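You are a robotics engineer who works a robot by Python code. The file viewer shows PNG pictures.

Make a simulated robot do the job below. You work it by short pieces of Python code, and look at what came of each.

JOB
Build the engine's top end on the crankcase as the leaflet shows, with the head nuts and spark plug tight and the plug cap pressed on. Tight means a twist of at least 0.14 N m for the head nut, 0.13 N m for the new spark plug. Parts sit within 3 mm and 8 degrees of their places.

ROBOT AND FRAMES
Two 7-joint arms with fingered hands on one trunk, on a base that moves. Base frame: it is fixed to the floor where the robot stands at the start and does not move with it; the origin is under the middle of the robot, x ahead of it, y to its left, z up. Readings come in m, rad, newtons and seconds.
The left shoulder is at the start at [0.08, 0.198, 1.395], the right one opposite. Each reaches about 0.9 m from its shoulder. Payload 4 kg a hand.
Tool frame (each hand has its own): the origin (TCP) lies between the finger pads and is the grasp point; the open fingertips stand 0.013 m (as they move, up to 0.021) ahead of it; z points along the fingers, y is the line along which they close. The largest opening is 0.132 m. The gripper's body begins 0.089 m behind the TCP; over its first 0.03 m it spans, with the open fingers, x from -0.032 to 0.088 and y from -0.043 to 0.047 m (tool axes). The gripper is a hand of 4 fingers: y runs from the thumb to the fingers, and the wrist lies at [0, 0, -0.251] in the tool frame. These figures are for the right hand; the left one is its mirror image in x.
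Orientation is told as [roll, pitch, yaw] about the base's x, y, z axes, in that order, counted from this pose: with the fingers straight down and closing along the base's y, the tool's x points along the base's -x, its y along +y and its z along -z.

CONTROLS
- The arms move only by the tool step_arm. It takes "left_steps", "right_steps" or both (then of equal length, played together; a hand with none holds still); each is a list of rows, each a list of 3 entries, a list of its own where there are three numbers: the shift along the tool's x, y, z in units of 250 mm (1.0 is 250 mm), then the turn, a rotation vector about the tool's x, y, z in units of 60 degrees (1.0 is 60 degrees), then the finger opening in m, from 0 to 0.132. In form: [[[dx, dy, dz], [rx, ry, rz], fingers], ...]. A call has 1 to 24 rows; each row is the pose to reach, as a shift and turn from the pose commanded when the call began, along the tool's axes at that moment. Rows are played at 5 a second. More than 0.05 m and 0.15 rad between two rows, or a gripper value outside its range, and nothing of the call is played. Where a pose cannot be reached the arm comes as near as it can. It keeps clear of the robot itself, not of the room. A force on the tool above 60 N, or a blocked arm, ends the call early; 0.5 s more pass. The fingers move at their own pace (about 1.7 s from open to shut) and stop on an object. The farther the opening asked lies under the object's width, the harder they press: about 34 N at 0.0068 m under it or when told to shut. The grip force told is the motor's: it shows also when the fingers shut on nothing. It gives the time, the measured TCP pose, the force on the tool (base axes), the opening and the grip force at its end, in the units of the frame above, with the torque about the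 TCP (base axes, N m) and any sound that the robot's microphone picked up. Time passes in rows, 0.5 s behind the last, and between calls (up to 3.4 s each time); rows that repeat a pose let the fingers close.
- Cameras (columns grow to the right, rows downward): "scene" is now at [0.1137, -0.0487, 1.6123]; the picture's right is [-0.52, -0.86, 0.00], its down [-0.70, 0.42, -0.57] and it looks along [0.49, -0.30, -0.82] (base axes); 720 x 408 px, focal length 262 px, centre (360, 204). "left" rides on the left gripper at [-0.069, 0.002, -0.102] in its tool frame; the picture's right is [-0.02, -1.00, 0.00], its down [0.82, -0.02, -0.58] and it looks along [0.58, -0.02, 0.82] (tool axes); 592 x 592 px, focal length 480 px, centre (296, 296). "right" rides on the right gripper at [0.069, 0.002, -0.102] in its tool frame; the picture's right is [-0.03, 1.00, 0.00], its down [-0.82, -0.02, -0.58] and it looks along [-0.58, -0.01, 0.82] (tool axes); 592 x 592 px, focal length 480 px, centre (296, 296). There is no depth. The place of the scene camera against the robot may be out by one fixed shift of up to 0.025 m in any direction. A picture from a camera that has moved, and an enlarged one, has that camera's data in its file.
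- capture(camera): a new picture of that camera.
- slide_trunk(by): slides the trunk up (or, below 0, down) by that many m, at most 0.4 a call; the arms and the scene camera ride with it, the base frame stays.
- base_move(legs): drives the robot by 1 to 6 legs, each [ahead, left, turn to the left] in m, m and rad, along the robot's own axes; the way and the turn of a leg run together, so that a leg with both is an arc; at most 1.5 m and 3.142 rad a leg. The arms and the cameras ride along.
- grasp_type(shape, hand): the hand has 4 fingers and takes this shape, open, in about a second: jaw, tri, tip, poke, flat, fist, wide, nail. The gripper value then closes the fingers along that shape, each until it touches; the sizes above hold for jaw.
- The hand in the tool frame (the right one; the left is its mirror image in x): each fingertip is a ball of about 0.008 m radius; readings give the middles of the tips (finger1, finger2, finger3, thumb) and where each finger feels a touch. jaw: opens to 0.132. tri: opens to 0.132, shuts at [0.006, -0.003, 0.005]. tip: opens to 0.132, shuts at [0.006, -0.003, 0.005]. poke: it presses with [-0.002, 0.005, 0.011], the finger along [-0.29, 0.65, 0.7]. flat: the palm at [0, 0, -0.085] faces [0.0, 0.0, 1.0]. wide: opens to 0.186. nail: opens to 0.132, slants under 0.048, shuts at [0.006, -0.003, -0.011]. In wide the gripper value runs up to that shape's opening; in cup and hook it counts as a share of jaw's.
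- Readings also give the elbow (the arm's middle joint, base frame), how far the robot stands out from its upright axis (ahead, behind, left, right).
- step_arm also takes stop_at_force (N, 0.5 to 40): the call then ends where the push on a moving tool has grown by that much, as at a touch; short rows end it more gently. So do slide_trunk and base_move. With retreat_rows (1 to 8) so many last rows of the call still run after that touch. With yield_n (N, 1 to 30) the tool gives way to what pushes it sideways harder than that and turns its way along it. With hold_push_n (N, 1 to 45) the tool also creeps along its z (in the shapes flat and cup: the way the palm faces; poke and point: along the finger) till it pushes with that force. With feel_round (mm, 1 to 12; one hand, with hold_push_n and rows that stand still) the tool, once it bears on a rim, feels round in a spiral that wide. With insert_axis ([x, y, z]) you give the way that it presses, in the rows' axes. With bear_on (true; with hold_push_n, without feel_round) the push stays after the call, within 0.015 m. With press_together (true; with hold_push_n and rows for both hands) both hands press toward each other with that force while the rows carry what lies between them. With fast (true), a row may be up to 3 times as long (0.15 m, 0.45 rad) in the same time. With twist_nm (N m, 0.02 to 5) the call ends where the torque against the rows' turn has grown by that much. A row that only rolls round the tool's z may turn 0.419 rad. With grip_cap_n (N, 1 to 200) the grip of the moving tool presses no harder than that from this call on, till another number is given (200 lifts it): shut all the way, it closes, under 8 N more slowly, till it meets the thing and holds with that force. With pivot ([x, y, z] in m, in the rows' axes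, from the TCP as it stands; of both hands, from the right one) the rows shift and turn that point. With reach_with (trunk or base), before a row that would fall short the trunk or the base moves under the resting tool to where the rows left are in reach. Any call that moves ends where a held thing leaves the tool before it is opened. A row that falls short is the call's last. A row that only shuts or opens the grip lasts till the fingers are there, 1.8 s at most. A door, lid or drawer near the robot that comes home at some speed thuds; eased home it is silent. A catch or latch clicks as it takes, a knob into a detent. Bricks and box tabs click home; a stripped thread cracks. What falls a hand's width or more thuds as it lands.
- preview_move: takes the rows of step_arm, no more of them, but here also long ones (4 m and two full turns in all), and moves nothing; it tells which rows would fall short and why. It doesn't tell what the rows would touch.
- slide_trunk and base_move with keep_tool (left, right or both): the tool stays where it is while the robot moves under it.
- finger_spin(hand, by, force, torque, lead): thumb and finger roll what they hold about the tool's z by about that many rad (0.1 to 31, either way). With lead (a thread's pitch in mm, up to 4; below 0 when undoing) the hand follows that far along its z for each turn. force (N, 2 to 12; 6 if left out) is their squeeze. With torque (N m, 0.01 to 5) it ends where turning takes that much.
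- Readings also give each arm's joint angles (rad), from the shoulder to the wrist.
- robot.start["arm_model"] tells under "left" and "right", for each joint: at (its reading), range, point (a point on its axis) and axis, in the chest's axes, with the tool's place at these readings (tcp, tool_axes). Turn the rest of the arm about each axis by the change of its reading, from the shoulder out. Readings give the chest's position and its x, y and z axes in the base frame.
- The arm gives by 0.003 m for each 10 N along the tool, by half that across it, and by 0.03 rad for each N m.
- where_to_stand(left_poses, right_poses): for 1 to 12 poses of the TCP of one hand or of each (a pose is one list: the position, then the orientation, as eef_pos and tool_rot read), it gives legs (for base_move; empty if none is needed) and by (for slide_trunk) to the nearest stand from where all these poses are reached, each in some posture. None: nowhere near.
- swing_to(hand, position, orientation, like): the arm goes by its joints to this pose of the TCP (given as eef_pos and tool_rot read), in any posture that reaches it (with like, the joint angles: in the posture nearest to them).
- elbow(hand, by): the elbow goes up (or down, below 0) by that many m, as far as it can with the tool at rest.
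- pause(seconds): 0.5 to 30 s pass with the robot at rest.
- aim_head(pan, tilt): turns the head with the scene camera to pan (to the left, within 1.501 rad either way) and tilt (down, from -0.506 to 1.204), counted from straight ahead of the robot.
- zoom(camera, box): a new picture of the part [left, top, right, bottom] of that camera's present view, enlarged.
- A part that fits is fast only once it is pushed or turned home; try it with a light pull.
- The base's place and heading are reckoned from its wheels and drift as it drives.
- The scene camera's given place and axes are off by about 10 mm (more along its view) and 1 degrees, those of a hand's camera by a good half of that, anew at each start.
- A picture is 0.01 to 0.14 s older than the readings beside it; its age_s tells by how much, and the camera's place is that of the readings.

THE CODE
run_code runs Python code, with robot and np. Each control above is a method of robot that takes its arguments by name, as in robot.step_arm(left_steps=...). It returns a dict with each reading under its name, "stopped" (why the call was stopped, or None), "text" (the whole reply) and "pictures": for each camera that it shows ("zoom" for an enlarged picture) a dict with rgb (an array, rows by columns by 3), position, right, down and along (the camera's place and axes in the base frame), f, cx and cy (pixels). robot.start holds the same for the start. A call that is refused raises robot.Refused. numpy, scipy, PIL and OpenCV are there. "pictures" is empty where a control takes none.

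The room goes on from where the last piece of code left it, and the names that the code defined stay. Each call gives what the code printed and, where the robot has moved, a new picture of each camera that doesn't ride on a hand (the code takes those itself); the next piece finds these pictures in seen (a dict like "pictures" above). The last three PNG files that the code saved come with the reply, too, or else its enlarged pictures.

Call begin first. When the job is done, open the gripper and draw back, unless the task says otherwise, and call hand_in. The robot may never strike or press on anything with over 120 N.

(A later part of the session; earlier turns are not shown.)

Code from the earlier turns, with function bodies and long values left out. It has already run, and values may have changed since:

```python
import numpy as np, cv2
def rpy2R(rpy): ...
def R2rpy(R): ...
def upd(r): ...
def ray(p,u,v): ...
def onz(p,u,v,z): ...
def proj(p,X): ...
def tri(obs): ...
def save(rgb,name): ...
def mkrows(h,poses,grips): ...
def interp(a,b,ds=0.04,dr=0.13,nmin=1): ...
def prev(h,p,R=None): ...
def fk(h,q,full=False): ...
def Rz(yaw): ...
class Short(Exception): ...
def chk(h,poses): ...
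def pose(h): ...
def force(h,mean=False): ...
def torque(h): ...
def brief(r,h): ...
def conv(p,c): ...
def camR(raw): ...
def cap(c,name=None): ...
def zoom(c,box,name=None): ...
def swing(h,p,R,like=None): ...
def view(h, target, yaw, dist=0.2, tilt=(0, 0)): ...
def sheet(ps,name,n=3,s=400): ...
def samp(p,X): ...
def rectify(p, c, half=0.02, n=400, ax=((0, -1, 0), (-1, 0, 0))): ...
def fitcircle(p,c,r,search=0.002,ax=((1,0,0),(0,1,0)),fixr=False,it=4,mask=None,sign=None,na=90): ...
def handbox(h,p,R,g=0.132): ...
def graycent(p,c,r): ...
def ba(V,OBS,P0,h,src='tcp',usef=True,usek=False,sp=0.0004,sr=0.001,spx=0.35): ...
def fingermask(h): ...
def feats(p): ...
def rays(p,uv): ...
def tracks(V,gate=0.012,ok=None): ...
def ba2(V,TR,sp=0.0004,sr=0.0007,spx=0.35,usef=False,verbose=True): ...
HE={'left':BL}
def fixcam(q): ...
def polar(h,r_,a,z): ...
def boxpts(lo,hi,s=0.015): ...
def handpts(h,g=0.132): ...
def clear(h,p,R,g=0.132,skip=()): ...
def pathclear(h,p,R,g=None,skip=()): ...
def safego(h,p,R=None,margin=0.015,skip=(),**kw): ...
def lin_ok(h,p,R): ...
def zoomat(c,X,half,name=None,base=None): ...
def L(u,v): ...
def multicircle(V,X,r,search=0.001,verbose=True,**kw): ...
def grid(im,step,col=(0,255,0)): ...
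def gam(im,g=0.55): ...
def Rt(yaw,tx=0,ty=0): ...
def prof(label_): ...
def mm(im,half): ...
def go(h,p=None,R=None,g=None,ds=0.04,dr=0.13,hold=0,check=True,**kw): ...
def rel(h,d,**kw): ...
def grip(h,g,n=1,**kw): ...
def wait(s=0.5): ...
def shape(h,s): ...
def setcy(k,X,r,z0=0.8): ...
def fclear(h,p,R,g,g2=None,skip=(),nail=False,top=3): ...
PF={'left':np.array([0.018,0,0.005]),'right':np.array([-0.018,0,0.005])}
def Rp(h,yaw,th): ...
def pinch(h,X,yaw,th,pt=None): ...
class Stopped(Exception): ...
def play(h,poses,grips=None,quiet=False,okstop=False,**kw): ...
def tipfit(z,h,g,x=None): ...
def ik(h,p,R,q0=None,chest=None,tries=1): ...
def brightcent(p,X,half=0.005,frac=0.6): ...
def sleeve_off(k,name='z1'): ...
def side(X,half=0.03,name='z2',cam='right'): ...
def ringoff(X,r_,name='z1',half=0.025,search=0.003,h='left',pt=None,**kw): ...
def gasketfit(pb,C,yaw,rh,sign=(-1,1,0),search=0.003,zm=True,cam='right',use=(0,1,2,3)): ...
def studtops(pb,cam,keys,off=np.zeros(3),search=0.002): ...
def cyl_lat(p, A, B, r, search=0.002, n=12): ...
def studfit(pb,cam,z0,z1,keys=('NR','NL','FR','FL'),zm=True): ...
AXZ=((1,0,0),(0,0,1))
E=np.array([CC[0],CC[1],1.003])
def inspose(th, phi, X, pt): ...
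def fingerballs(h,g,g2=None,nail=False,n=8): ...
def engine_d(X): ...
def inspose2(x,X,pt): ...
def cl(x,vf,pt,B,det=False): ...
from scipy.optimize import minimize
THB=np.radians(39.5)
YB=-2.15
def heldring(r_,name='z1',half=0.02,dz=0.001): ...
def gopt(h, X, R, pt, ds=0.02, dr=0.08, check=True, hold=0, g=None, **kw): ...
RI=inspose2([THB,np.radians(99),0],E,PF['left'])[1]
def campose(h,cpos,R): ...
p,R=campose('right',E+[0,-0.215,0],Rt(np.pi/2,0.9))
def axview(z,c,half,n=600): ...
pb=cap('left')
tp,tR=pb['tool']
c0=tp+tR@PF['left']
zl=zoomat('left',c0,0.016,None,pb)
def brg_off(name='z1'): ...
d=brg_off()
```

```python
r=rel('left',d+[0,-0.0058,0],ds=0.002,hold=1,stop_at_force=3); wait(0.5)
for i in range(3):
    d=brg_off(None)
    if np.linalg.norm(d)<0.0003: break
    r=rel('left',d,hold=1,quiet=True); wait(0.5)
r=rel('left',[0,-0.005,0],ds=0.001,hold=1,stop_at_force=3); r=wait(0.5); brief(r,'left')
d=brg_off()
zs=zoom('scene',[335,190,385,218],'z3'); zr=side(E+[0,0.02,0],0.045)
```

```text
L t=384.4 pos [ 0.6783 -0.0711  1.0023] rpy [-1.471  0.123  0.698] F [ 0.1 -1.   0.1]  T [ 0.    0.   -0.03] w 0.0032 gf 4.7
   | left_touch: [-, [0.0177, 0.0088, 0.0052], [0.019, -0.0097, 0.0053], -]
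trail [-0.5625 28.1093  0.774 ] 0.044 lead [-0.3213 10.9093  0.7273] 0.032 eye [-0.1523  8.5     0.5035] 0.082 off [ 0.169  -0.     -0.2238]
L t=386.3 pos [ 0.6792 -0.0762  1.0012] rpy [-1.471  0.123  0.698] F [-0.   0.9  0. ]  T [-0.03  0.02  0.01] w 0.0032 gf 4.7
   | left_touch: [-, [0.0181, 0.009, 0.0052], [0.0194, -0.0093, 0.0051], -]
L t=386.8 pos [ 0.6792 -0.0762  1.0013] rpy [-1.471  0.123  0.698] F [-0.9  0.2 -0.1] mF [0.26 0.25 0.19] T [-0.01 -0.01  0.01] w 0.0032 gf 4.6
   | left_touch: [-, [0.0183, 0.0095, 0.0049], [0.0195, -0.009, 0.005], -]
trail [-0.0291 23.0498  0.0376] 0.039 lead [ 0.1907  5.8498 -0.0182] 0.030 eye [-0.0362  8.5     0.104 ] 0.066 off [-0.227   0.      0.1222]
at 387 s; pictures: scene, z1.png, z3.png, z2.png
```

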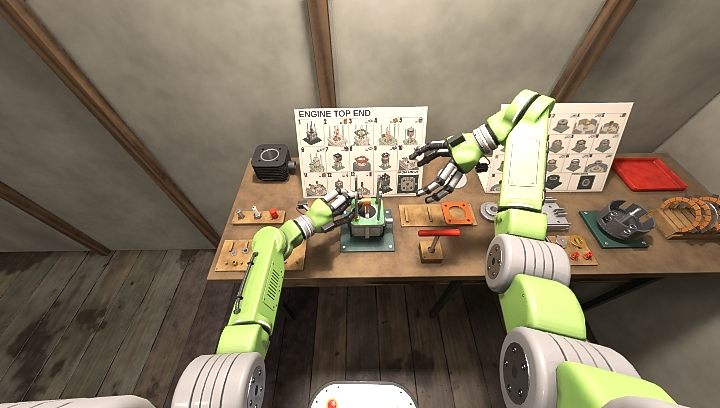

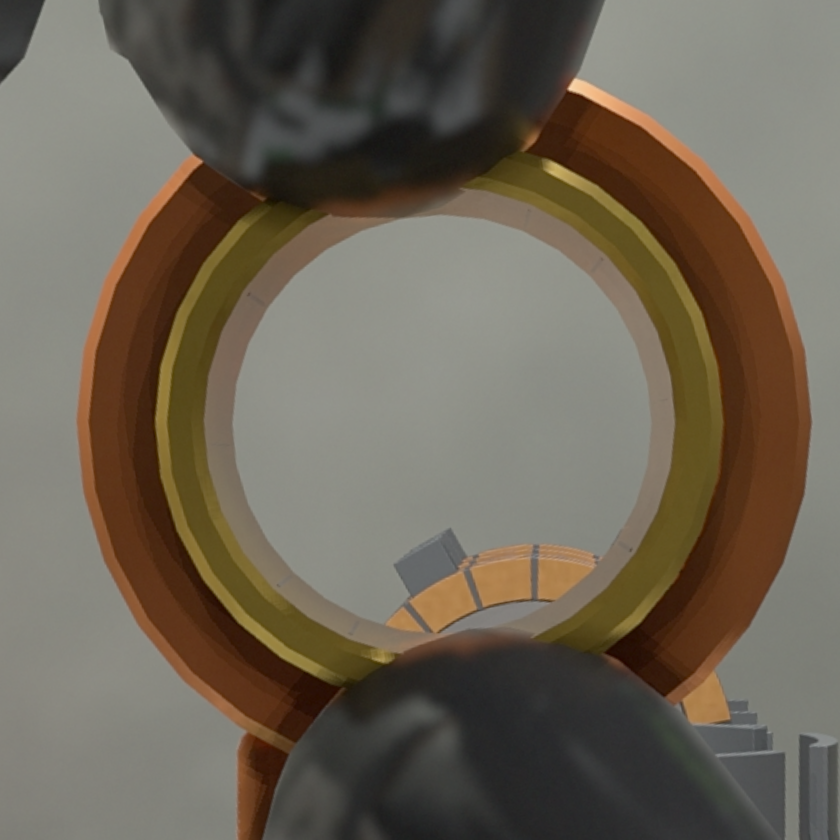

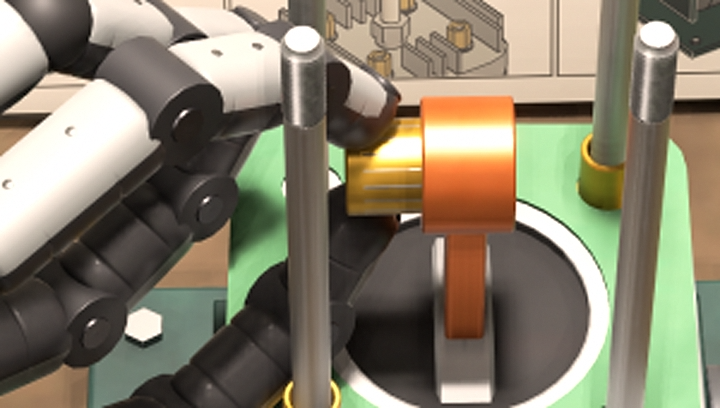

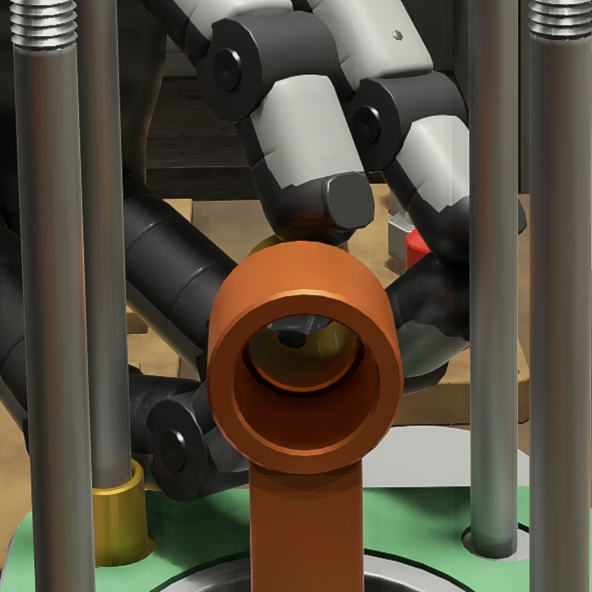

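```python
r=rel('left',[-0.0001,-0.0025,0],ds=0.0008,hold=1,stop_at_force=3); r=wait(0.5); brief(r,'left')
if not r['stopped']:
    r=rel('left',[0,-0.002,0],ds=0.0007,hold=1,stop_at_force=3); r=wait(0.5); brief(r,'left')
d=brg_off()
zs=zoom('scene',[335,190,385,218],'z3'); zr=side(E+[0,0.02,0],0.045)
```

```text
(cmd reset; err 0.0017 0.000)
L t=388.4 pos [ 0.6783 -0.0771  1.0013] rpy [-1.471  0.123  0.698] F [-0.2  0.1 -1.1]  T [ 0.04 -0.02  0.01] w 0.0032 gf 4.7
   | left_touch: [-, [0.018, 0.009, 0.0051], [0.0184, -0.0092, 0.0048], -] | stopped in row 5 (left hand): the force on the tool changed by as much as was asked; the commanded pose now lies on the row's line, as far along as the tool got
L t=388.9 pos [ 0.6783 -0.0771  1.0013] rpy [-1.471  0.123  0.698] F [0.1 0.9 0. ] mF [-0.26  1.23 -0.04] T [0.03 0.02 0.  ] w 0.0032 gf 5.0
   | left_touch: [-, [0.0181, 0.0086, 0.0043], [0.0194, -0.0091, 0.0042], -]
   (cmd reset; err 0.0020 0.000)
L t=390.4 pos [ 0.6784 -0.077   1.0013] rpy [-1.471  0.123  0.698] F [0.5 1.4 0.2]  T [-0.01 -0.01  0.04] w 0.0028 gf 5.0
   | left_touch: [-, [0.0184, 0.0093, 0.0053], [0.0194, -0.0082, 0.0045], -] | stopped in row 4 (left hand): the force on the tool changed by as much as was asked; the commanded pose now lies on the row's line, as far along as the tool got
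L t=390.9 pos [ 0.6784 -0.077   1.0013] rpy [-1.471  0.123  0.698] F [-0.8  1.6  1.3] mF [-0.13  1.55  0.  ] T [ 0.01  0.01 -0.01] w 0.0028 gf 4.8
   | left_touch: [-, [0.018, 0.0087, 0.0049], [0.0188, -0.0092, 0.005], -]
trail [-0.1316 21.8181  0.2283] 0.043 lead [0.0787 4.6181 0.1729] 0.032 eye [-0.5212  8.5    -0.0827] 0.065 off [-0.5999  0.     -0.2556]
at 391 s; pictures: scene, z1.png, z3.png, z2.png
```

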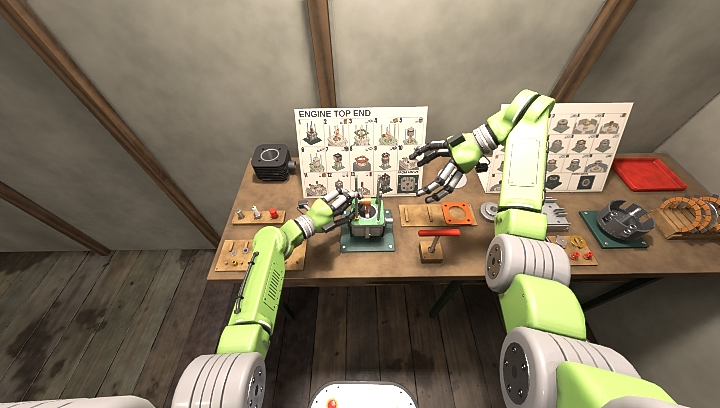

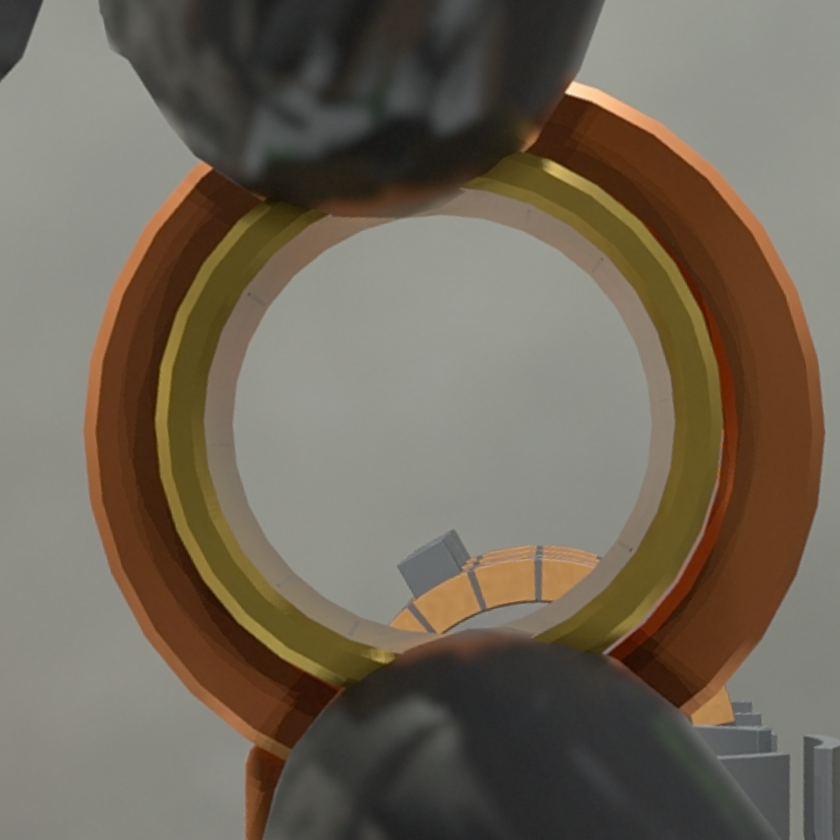

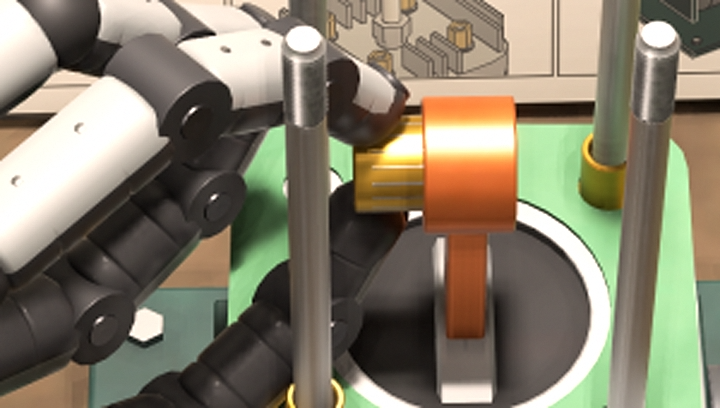

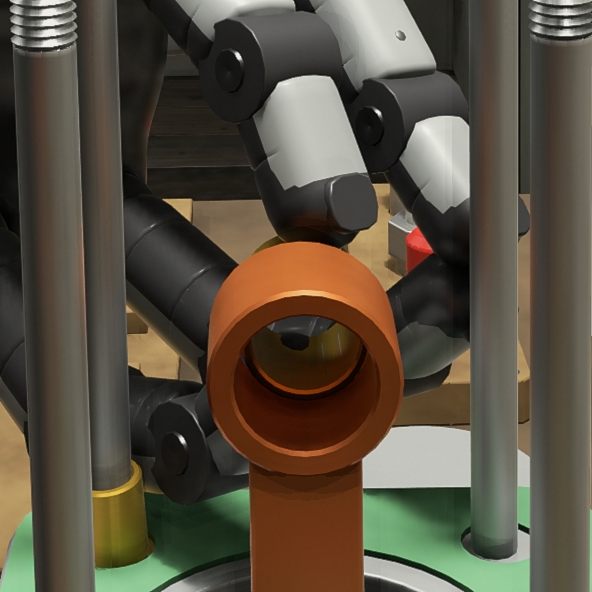

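```python
def ft(h,n=8):
    F=[];T_=[]
    for i in range(n):
        r=wait(0.5); F.append(force(h,True)); T_.append(torque(h))
    F,T_=np.mean(F,0),np.mean(T_,0); print('F',F.round(2),'T',T_.round(3),r.get(h+'_touch')); return F,T_
ft('left')
r=rel('left',[-0.0007,0,-0.0002],hold=1,quiet=True); ft('left'); d=brg_off(None)
r=rel('left',[0,-0.0015,0],ds=0.0005,hold=1,stop_at_force=5); ft('left',12); d=brg_off()
zs=zoom('scene',[330,195,380,240],'z3')
```

```text
F [0.09 1.47 0.04] T [0.008 0.011 0.024] [None, [0.0185, 0.0087, 0.0054], [0.0195, -0.0087, 0.0049], None]
F [1.53 2.5  0.08] T [ 0.017 -0.008  0.038] [None, [0.0178, 0.0094, 0.0049], [0.0191, -0.0096, 0.0044], None]
trail [-0.5963 21.8495  0.4986] 0.039 lead [-0.3265  4.6495  0.3793] 0.031 eye [-0.4681  8.5    -0.0499] 0.064 off [-0.1416  0.     -0.4291]
L t=400.4 pos [ 0.6779 -0.0773  1.0013] rpy [-1.471  0.123  0.7  ] F [0.8 5.  0.1]  T [ 0.07 -0.03  0.1 ] w 0.0028 gf 5.5
   | left_touch: [-, [0.0179, 0.0086, 0.0046], [0.0189, -0.0088, 0.0049], -]
F [1.74 4.26 0.5 ] T [ 0.033 -0.043  0.048] [None, [0.0176, 0.0086, 0.0054], [0.019, -0.0085, 0.0048], None]
trail [ 0.308  21.5899  0.6686] 0.040 lead [0.5942 4.3899 0.5705] 0.030 eye [0.5878 8.5    0.3145] 0.068 off [-0.0064  0.     -0.256 ]
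at 407 s; pictures: scene, z1.png, z3.png
```

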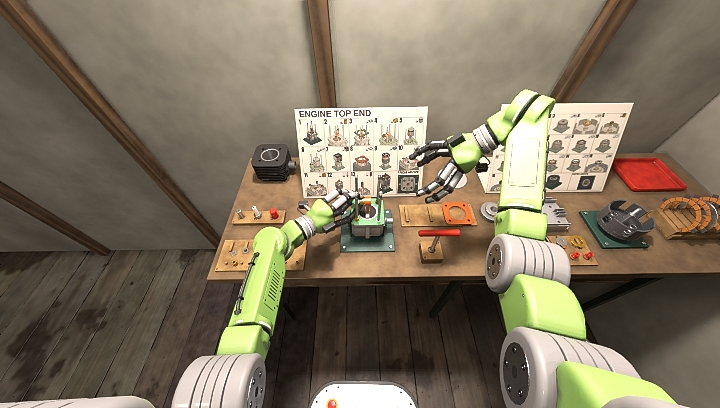

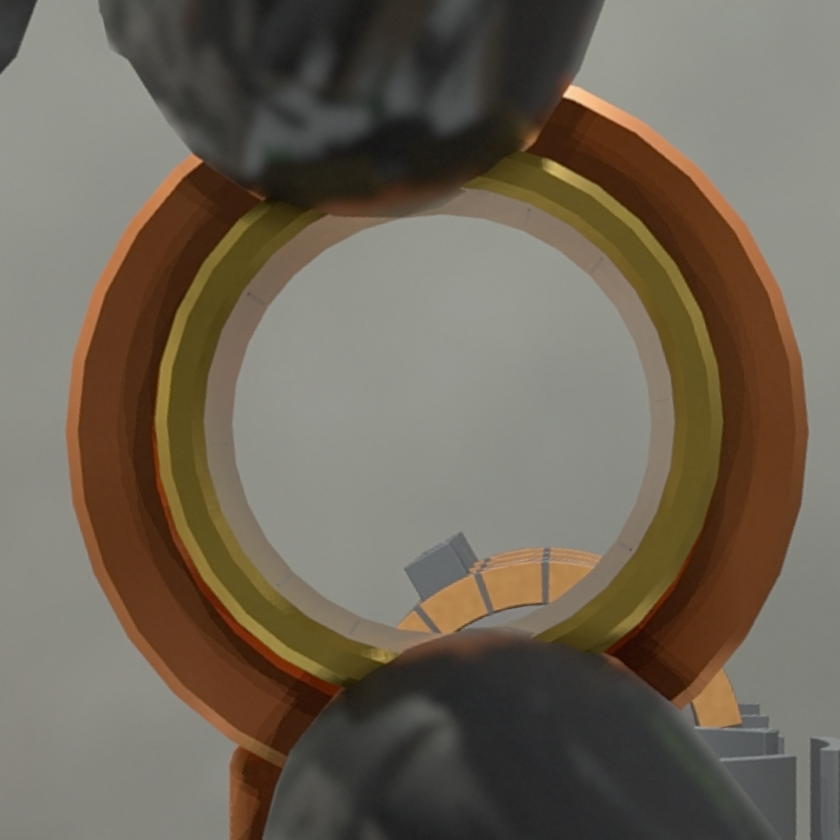

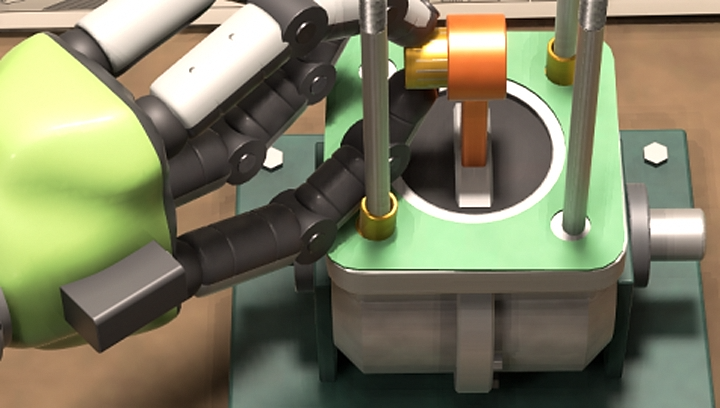

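```python
tp,tR=pose('left')
_fb=fingerballs
def fingerballs(h,g,g2=None,nail=False,n=8):
    B=_fb(h,g,g2,nail,n); s=-1 if h=='left' else 1; ex=[]
    if not nail:
        for x,gg in((-s*0.018,g),(s*0.018,g if g2 is None else g2)):
            for sy in(-1,1):
                for dx in(-0.003,0.003): ex.append([x+dx,sy*(gg/2+0.007),0.0135,0.001])
    return np.vstack([B,ex]) if ex else B
B=fingerballs('left',0.014,0.0); X=B[:,:3]@tR.T+tp
for nm,dd in zip(('stud','deck','eye'),engine_d(X)):
    o=np.argsort(dd-B[:,3])[:5]; print(nm,[(round((dd-B[:,3])[i]*1e3,1),B[i,:3].round(3).tolist()) for i in o])
r=rel('left',[0,0.012,0],ds=0.002,hold=1,stop_at_force=8)
for vf in(0.019,0.020,0.021,0.022):
    best=[]
    for psi in(-0.15,-0.075,0,0.075,0.15):
        so=minimize(lambda x:-cl([*x,psi],vf,PF['left'],B),[0.7,1.7],method='Nelder-Mead',options=dict(maxfev=120,xatol=0.003,fatol=0.03)); best.append((round(-so.fun,1),np.degrees(so.x).round(1).tolist(),psi))
    print(vf,best)
```

```text
stud [(np.float64(-0.9), [-0.015, 0.007, 0.014]), (np.float64(-0.6), [-0.015, -0.007, 0.014]), (np.float64(0.7), [-0.018, -0.008, 0.005]), (np.float64(1.1), [0.018, 0.037, -0.02]), (np.float64(1.1), [-0.018, 0.008, 0.005])]
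deck [(np.float64(1.0), [0.018, 0.042, -0.034]), (np.float64(1.1), [0.018, 0.044, -0.038]), (np.float64(2.2), [0.018, 0.04, -0.029]), (np.float64(2.5), [0.018, 0.046, -0.043]), (np.float64(2.5), [0.018, 0.046, -0.043])]
eye [(np.float64(2.0), [0.021, 0.014, 0.014]), (np.float64(2.5), [0.021, -0.014, 0.014]), (np.float64(3.5), [0.018, 0.015, 0.005]), (np.float64(3.8), [0.018, -0.015, 0.005]), (np.float64(5.2), [0.018, 0.018, 0.003])]
   (cmd reset; err 0.0090 0.002)
L t=407.8 pos [ 0.6777 -0.0742  1.0018] rpy [-1.471  0.123  0.7  ] F [-0.1 -0.   0.3]  T [ 0.   -0.01 -0.03] w 0.002 gf 5.0
   | left_touch: [-, [0.0183, 0.0095, 0.0054], [0.0182, -0.009, 0.0035], -] | stopped in row 4 (left hand): the held thing left the tool; the commanded pose is now the measured one
0.019 [(np.float64(-1.0), [42.1, 97.4], -0.15), (np.float64(0.4), [46.0, 94.9], -0.075), (np.float64(-1.0), [40.1, 97.4], 0), (np.float64(-2.0), [36.8, 101.1], 0.075), (np.float64(-4.1), [33.8, 103.3], 0.15)]
0.02 [(np.float64(1.1), [47.0, 99.7], -0.15), (np.float64(1.1), [45.6, 95.1], -0.075), (np.float64(-0.3), [41.9, 97.9], 0), (np.float64(-1.4), [36.2, 101.4], 0.075), (np.float64(-3.4), [33.4, 104.0], 0.15)]
0.021 [(np.float64(1.9), [46.4, 99.3], -0.15), (np.float64(1.8), [45.1, 95.9], -0.075), (np.float64(0.4), [41.4, 98.2], 0), (np.float64(-1.0), [36.1, 101.7], 0.075), (np.float64(-2.8), [32.7, 104.6], 0.15)]
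0.022 [(np.float64(2.8), [46.3, 99.4], -0.15), (np.float64(2.6), [44.6, 96.4], -0.075), (np.float64(1.1), [40.8, 98.9], 0), (np.float64(-1.0), [36.1, 102.3], 0.075), (np.float64(-2.2), [32.3, 104.8], 0.15)]
at 408 s; pictures: scene
```

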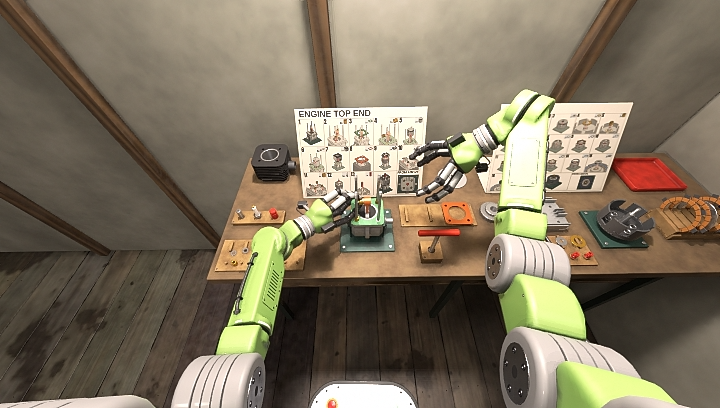

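```python
r=wait(0.5); brief(r,'left'); print(r['left_fingertips'])
d=brg_off(); zs=zoom('scene',[335,190,385,218],'z3')
```

```text
L t=408.4 pos [ 0.6777 -0.0741  1.0018] rpy [-1.471  0.123  0.7  ] F [-0.9 -0.4 -0.5] mF [ 0.16  0.08 -0.48] T [-0.02 -0.01 -0.03] w 0.002 gf 4.8
   | left_touch: [-, [0.0184, 0.0089, 0.0047], [0.0182, -0.0093, 0.0043], -]
[[-0.0181, 0.0052, 0.0041], [0.0179, 0.0135, 0.0052], [0.0183, -0.0115, 0.004], [-0.0187, -0.004, 0.005]]
trail [-0.7513 24.6328  0.5803] 0.031 lead [-1.0171  7.4328 -0.1816] 0.057 eye [0.0036 8.5    0.5643] 0.013 off [1.0207 0.     0.7459]
at 408 s; pictures: scene, z1.png, z3.png
```

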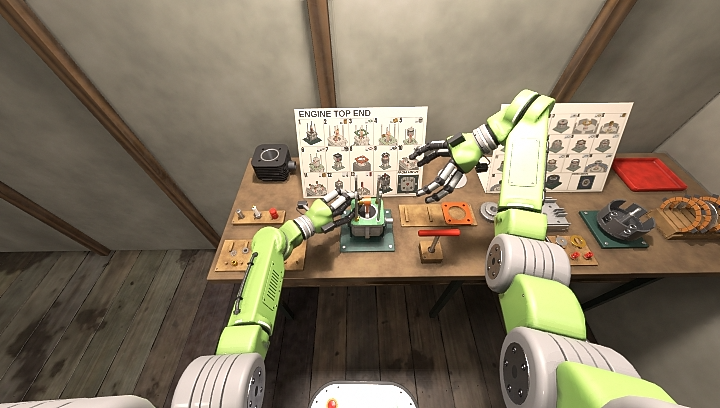

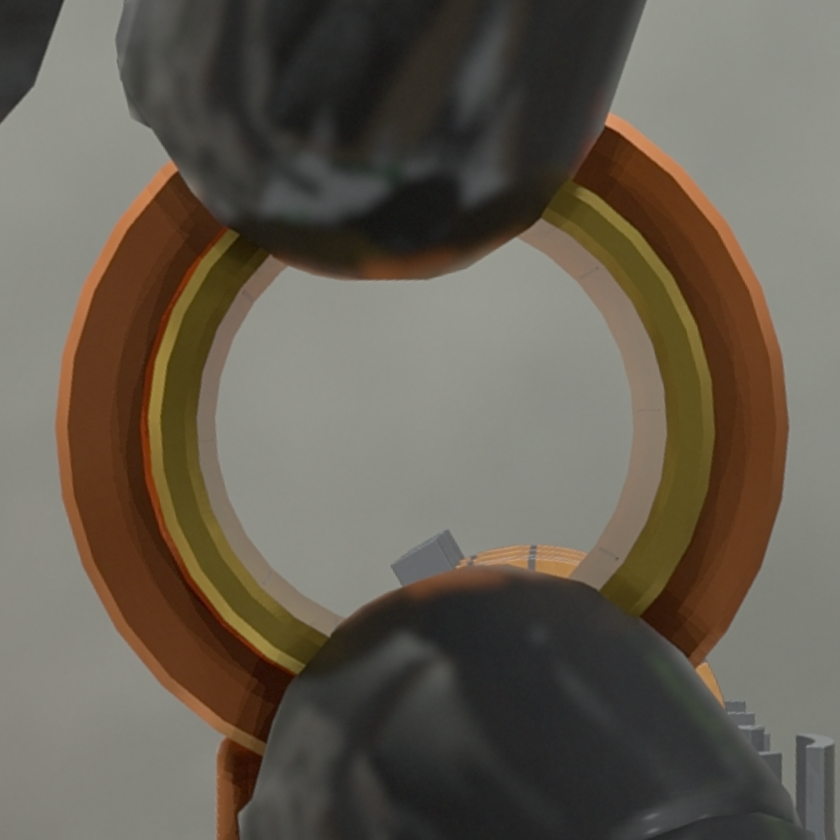

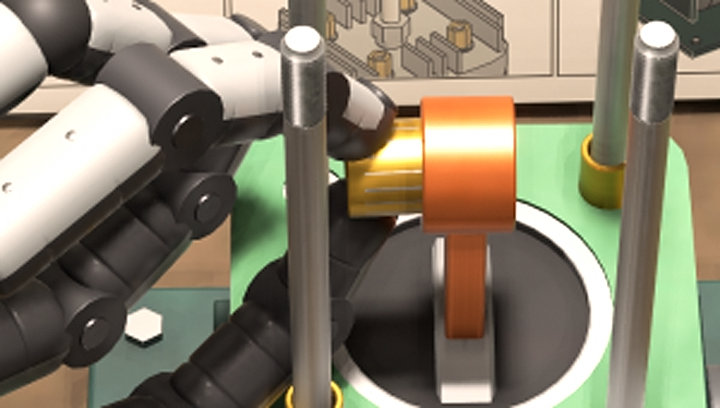

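```python
r=wait(3); print(r['left_fingertips'],r['left_gripper_width'],r['left_grip_force'])
r=rel('left',[0.0004,-0.003,0],ds=0.0007,hold=1,stop_at_force=3); r=wait(0.5); brief(r,'left'); print(r['left_fingertips'])
d=brg_off(); zs=zoom('scene',[335,190,385,218],'z3'); zr=side(E+[0,0.01,0],0.03)
```

```text
[[-0.0181, 0.0052, 0.0041], [0.0179, 0.0135, 0.0052], [0.0183, -0.0115, 0.004], [-0.0187, -0.004, 0.005]] 0.002 4.7
   (cmd reset; err 0.0011 0.000)
L t=412.9 pos [ 0.6789 -0.0777  1.0016] rpy [-1.471  0.123  0.7  ] F [ 0.7  0.9 -0.7]  T [-0.01 -0.02  0.01] w 0.002 gf 5.0
   | left_touch: [-, [0.0179, 0.009, 0.0053], [0.0181, -0.0091, 0.0046], -] | stopped in row 5 (left hand): the force on the tool changed by as much as was asked; the commanded pose now lies on the row's line, as far along as the tool got
L t=413.4 pos [ 0.6786 -0.0777  1.0012] rpy [-1.471  0.123  0.7  ] F [1.3 0.1 1.3] mF [1.02 0.94 0.19] T [ 0.03  0.02 -0.06] w 0.0021 gf 4.5
   | left_touch: [-, [0.0178, 0.0088, 0.0049], [0.0182, -0.0093, 0.0048], -]
[[-0.0181, 0.0052, 0.0041], [0.0182, 0.0128, 0.0043], [0.0187, -0.013, 0.0042], [-0.0188, -0.0039, 0.0043]]
trail [-0.027  21.5266 -0.0921] 0.033 lead [ 0.6334  4.3266 -0.1037] 0.042 eye [0.4648 8.5    0.1184] 0.067 off [-0.1686  0.      0.2221]
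at 413 s; pictures: scene, z1.png, z3.png, z2.png
```

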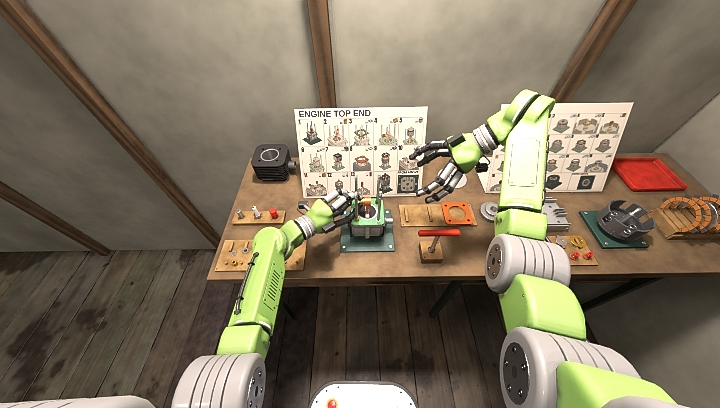

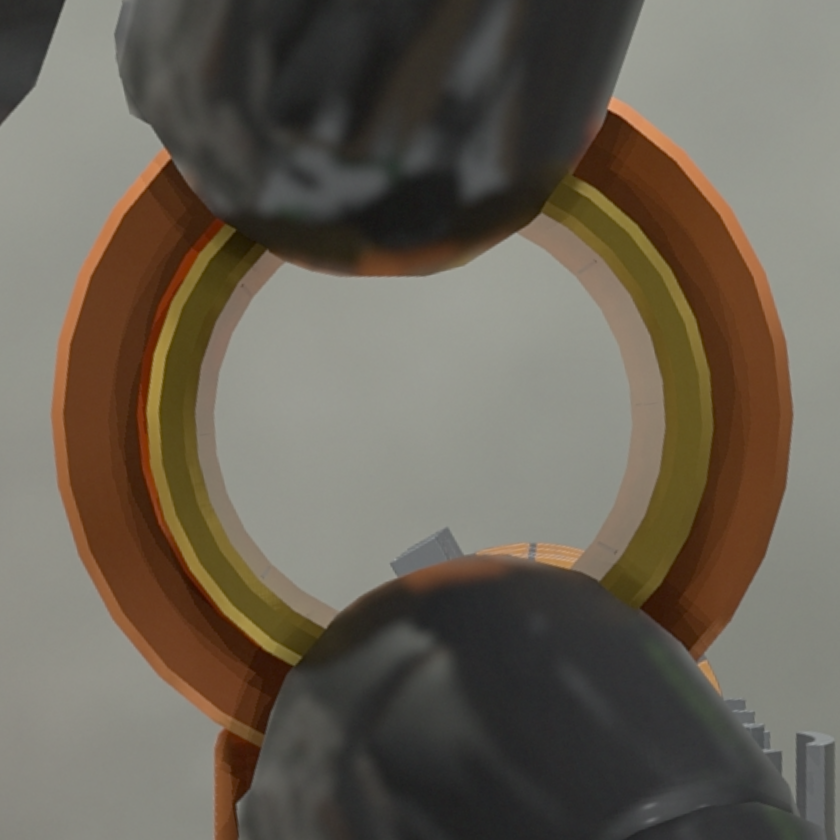

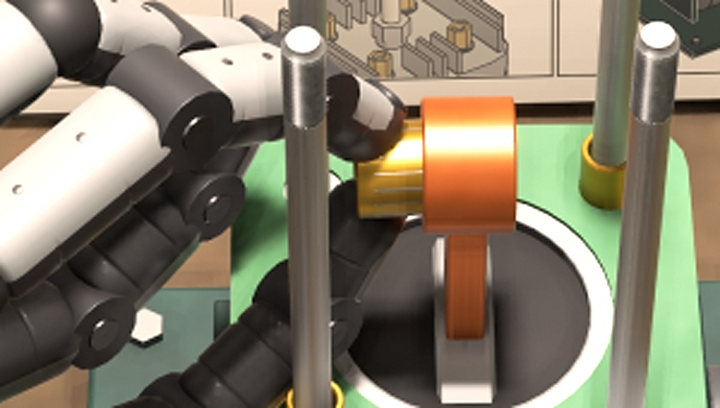

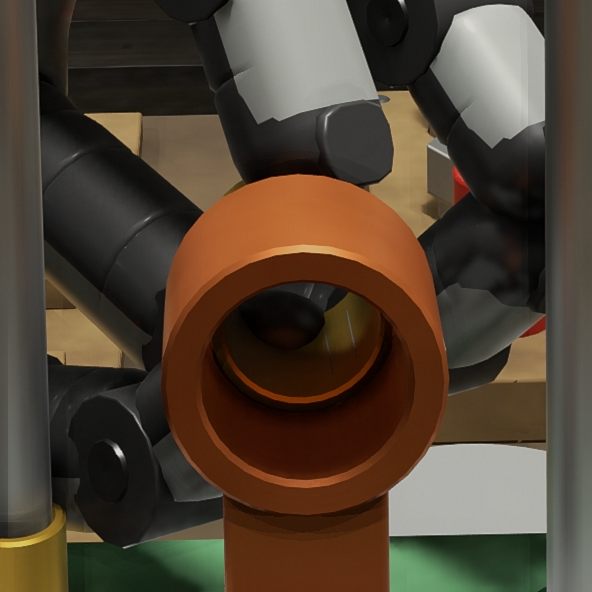

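```python
r=grip('left',0.0,n=2,grip_cap_n=3); r=wait(1); print(r['left_fingertips'])
r=rel('left',[0,0.008,0],ds=0.001,hold=1,stop_at_force=8); print(r['left_fingertips'])
pb=cap('left'); tp,tR=pb['tool']; z=zoomat('left',tp+tR@PF['left'],0.02,'z1',pb); zs=zoom('scene',[335,190,385,218],'z3')
```

```text
L t=414.3 pos [ 0.6783 -0.0769  1.0009] rpy [-1.47   0.125  0.696] F [1.5 1.1 1.4] mF [1.37 0.97 1.02] T [ 0.03 -0.01  0.  ] w 0.0012 gf 3.6
   | left_touch: [-, [0.018, 0.0093, 0.0057], [0.0181, -0.0087, 0.0051], -]
[[-0.0182, 0.0051, 0.0047], [0.0183, 0.0123, 0.0043], [0.0181, -0.0129, 0.0047], [-0.0188, -0.004, 0.005]]
L t=417.2 pos [ 0.6785 -0.0694  1.0016] rpy [-1.47   0.124  0.699] F [ 0.1  0.2 -0.4]  T [-0.    0.02  0.02] w 0.0017 gf 2.8
   | left_touch: [-, [0.0183, 0.0094, 0.0051], [0.0178, -0.0091, 0.0047], -]
[[-0.0182, 0.0051, 0.0047], [0.0183, 0.0123, 0.0043], [0.0181, -0.0129, 0.0047], [-0.0188, -0.004, 0.005]]
at 417 s; pictures: scene, z1.png, z3.png
```

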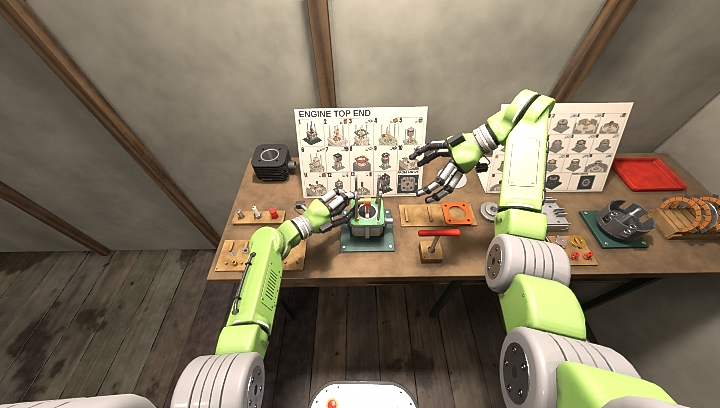

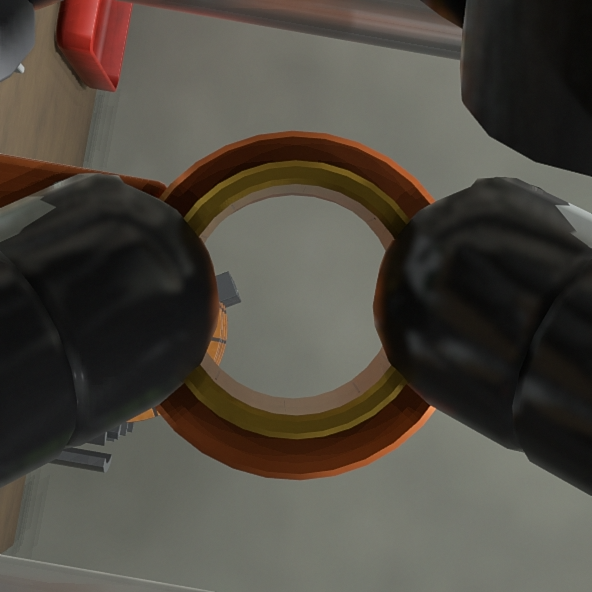

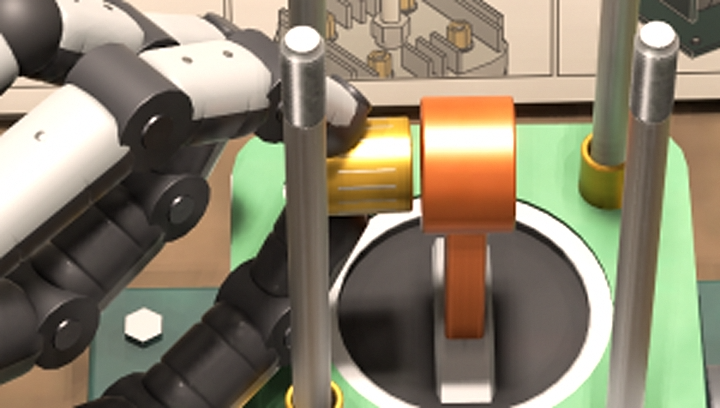

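```python
r=gopt('left',E+[0,0.085,0],pose('left')[1],PF['left'],ds=0.006,quiet=True)
r=gopt('left',[0.68,0.04,1.0],Rp('left',-0.3,THB),PF['left'],quiet=True)
r=gopt('left',[0.66,0.10,0.99],Rp('left',-1.0,THB),PF['left'],quiet=True)
r=gopt('left',[0.59,0.135,0.95],Rp('left',YB,THB),PF['left'],quiet=True)
r=gopt('left',[0.578,0.135,0.882],Rp('left',YB,THB),PF['left'],ds=0.01,hold=1); wait(0.5)
c2,z=heldring(0.009,'z1')
r=rel('left',[0,0,-0.009],ds=0.001,stop_at_force=1.8); r=wait(0.5); brief(r,'left')
c2,z=heldring(0.009,'z2'); print(c2)
```

```text
L t=432.4 pos [0.5708 0.1253 0.8974] rpy [-0.002 -0.691 -2.146] F [ 0.5  0.3 -0.6]  T [0.02 0.   0.  ] w 0.0017 gf 3.1
   | left_touch: [-, [0.0178, 0.009, 0.0047], [0.0181, -0.0093, 0.005], -]
held: r 8.954 e 0.009 lat -0.01701644886362559 -0.1791833289809074 a 0.2807873087117549
   (cmd reset; err 0.0010 0.000)
L t=435.3 pos [0.5711 0.1252 0.8895] rpy [-0.002 -0.691 -2.146] F [ 0.4 -1.1  1.2]  T [ 0.05 -0.03 -0.01] w 0.0017 gf 2.7
   | left_touch: [-, [0.0178, 0.0087, 0.0046], [0.0182, -0.0089, 0.0051], -] | stopped in row 9 (left hand): the force on the tool changed by as much as was asked; the commanded pose now lies on the row's line, as far along as the tool got
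L t=435.8 pos [0.5708 0.125  0.8899] rpy [-0.002 -0.691 -2.146] F [-0.6 -0.1  0.8] mF [ 0.07 -0.17  0.61] T [ 0.01 -0.03  0.02] w 0.0017 gf 3.2
   | left_touch: [-, [0.0172, 0.0093, 0.0051], [0.0186, -0.01, 0.0045], -]
held: r 8.998 e 0.009 lat -0.05751021805791586 -0.17028353251627545 a 0.972880941115232
[0.577  0.1338 0.8754]
at 436 s; pictures: scene, z1.png, z2.png
```

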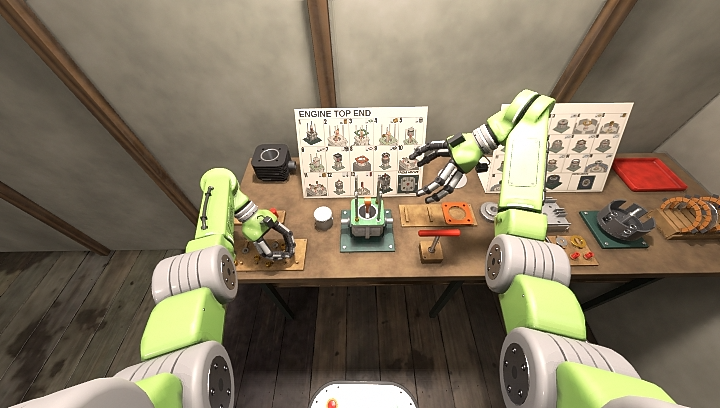

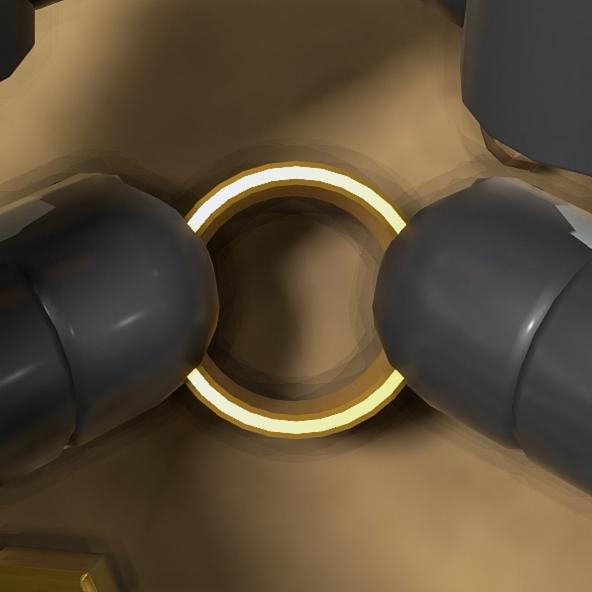

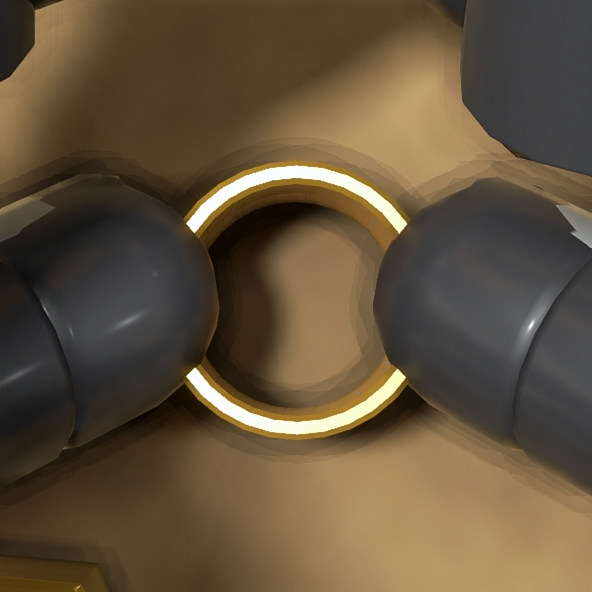

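```python
r=grip('left',0.027,n=4,quiet=True); wait(1.0)
THB=np.radians(41.3)
tp,tR=pose('left'); r=gopt('left',tp+tR@PF['left']+[0,0,0.003],Rp('left',YB,THB),PF['left'],hold=1,quiet=True); wait(0.5)
X=np.array([0.577,0.1338,0.876])
for i in range(5):
    X,d=ringoff(X,0.009); e_=d-[0,0,-0.0022]
    if np.linalg.norm(e_)<0.0004: break
    r=rel('left',e_,hold=1,quiet=True); wait(0.5)
r=grip('left',0.0,grip_cap_n=3); r=wait(0.8); brief(r,'left'); print(r['left_fingertips'])
c2,z=heldring(0.009,None,dz=-0.002)
r=rel('left',[0,0,0.005],ds=0.002,hold=1,okstop=True); 
for i in range(3):
    r=wait(8); print(r['left_fingertips']); c2,z=heldring(0.009,'z2',dz=-0.002)
```

```text
ring [0.5774 0.1331 0.876 ] r 8.96 e 0.009 by size [0.5774 0.1331 0.8754] off mm [ 0.6824 -0.2067 -1.871 ]
ring [0.5764 0.1348 0.8754] r 9.03 e 0.009 by size [0.5764 0.1348 0.8759] off mm [ 0.0819  0.3505 -1.8282]
ring [0.5774 0.1348 0.8759] r 9.03 e 0.008 by size [0.5774 0.1348 0.8763] off mm [-0.3631  0.0784 -2.7397]
ring [0.5761 0.1343 0.8763] r 9.02 e 0.009 by size [0.5761 0.1343 0.8766] off mm [ 0.1969 -0.2665 -1.7072]
ring [0.5761 0.1343 0.8766] r 9.00 e 0.009 by size [0.5761 0.1343 0.8766] off mm [ 0.1795 -0.2541 -1.6768]
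L t=445.9 pos [0.5722 0.1245 0.8959] rpy [ 0.006 -0.717 -2.162] F [0.2 0.4 1.5] mF [-0.06 -0.04  0.44] T [-0.03  0.02  0.01] w 0.0021 gf 3.1
   | left_touch: [-, [0.0195, 0.0088, 0.007], [0.0195, -0.0083, 0.0069], -]
L t=446.7 pos [0.5723 0.1245 0.8959] rpy [ 0.006 -0.717 -2.159] F [-0.7  0.5  2. ] mF [0.14 0.14 1.55] T [ 0.02  0.   -0.04] w 0.0016 gf 2.6
   | left_touch: [-, [0.0201, 0.0092, 0.0084], [0.0198, -0.009, 0.0075], -]
[[-0.0181, 0.0071, 0.0053], [0.0175, 0.0148, 0.0053], [0.0172, -0.0148, 0.0057], [-0.0186, -0.0055, 0.0054]]
held: r 8.913 e 0.010 lat -0.010545717547538825 -0.3419246236071886 a -3.3869214452697607
L t=447.6 pos [0.5732 0.1245 0.8983] rpy [ 0.006 -0.717 -2.159] F [-1.8  0.9  1.3]  T [ 0.01  0.02 -0.05] w 0.001 gf 2.9
   | left_touch: [-, [0.0236, 0.0086, 0.0125], [0.0231, -0.0088, 0.0117], -]
[[-0.0181, 0.0071, 0.0053], [0.0183, 0.0107, 0.0051], [0.0181, -0.0106, 0.0052], [-0.0186, -0.0055, 0.0054]]
held: r 8.662 e 0.003 lat -0.07935244376389156 -0.16433703233816707 a -7.5290217543259885
[[-0.0181, 0.0071, 0.0053], [0.0183, 0.0107, 0.0051], [0.0181, -0.0106, 0.0052], [-0.0186, -0.0055, 0.0054]]
held: r 8.661 e 0.010 lat -0.07584972750842175 -0.16889717013839534 a -7.544579615178544
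[[-0.0181, 0.0071, 0.0053], [0.0183, 0.0107, 0.0051], [0.0181, -0.0106, 0.0052], [-0.0186, -0.0055, 0.0054]]
held: r 8.665 e 0.008 lat -0.07549273748595776 -0.17041240766789495 a -7.470710299801632
at 472 s; pictures: scene, z1.png, z2.png
```

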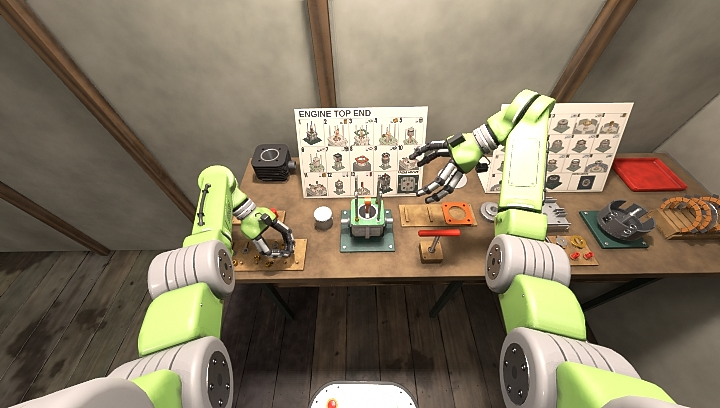

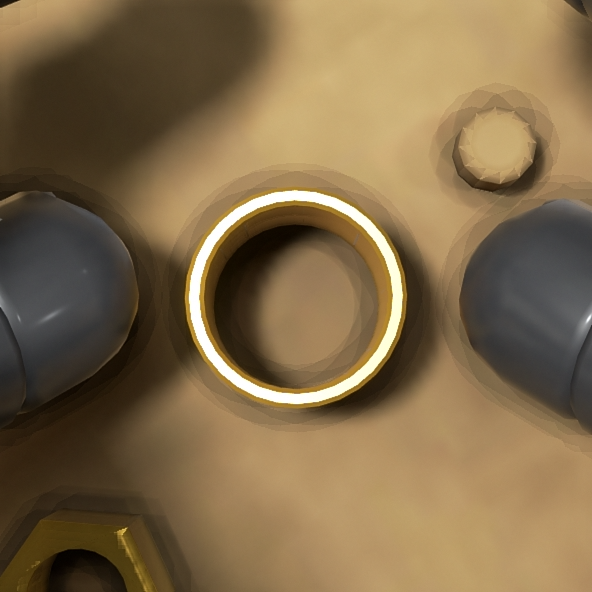

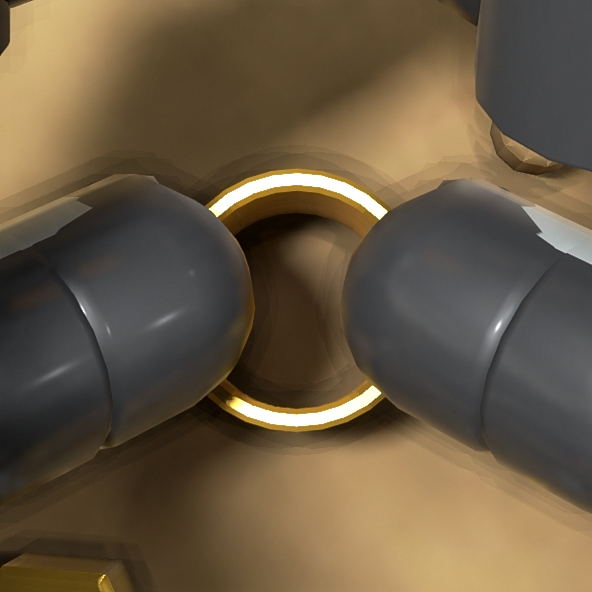

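```python
r=grip('left',0.027,n=4,quiet=True); wait(0.5)
r=rel('left',[0,0,0.06],ds=0.01,quiet=True)
r=shape('left','tri'); r=grip('left',0.02,quiet=True); r=wait(1); print(r['left_shape'],r['left_fingertips'])
r=shape('left','tip'); r=grip('left',0.027,quiet=True); r=wait(1)
pb=cap('left','l1')
B=fingerballs('left',0.014,0.0)
for x in([41.3,98,0],[43.5,96.5,-2.2],[45.5,95,-4.3]):
    for vf in(0.019,0.02): print(x,vf,cl(np.radians(x),vf,PF['left'],B,True))
    p,R=inspose2(np.radians(x),E+[0,0.02,0],PF['left']); print('  upper/lower ball v',(p+R@[0.018,-0.015,0.005]-E),(p+R@[0.018,0.015,0.005]-E))
```

```text
tri [[-0.0179, 0.0176, 0.0055], [0.0181, 0.018, 0.0052], [0.0181, -0.0183, 0.0053], [-0.018, -0.0184, 0.0048]]
[41.3, 98, 0] 0.019 [-1.  -0.6  0.6 29.  99.6]
[41.3, 98, 0] 0.02 [-0.6 -0.1  1.6 29.  99.6]
  upper/lower ball v [0.0021 0.02   0.0149] [-0.0021  0.02   -0.0149]
[43.5, 96.5, -2.2] 0.019 [ -0.7   0.1   0.4  31.4 100.1]
[43.5, 96.5, -2.2] 0.02 [  0.3   0.6   1.3  31.5 100.1]
  upper/lower ball v [0.0017 0.0194 0.0149] [-0.0017  0.0206 -0.0149]
[45.5, 95, -4.3] 0.019 [  0.1   0.6  -0.   33.7 100.5]
[45.5, 95, -4.3] 0.02 [  1.1   1.1   0.9  33.8 100.5]
  upper/lower ball v [0.0013 0.0189 0.0149] [-0.0013  0.0211 -0.0149]
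at 485 s; pictures: scene, l1.png
```

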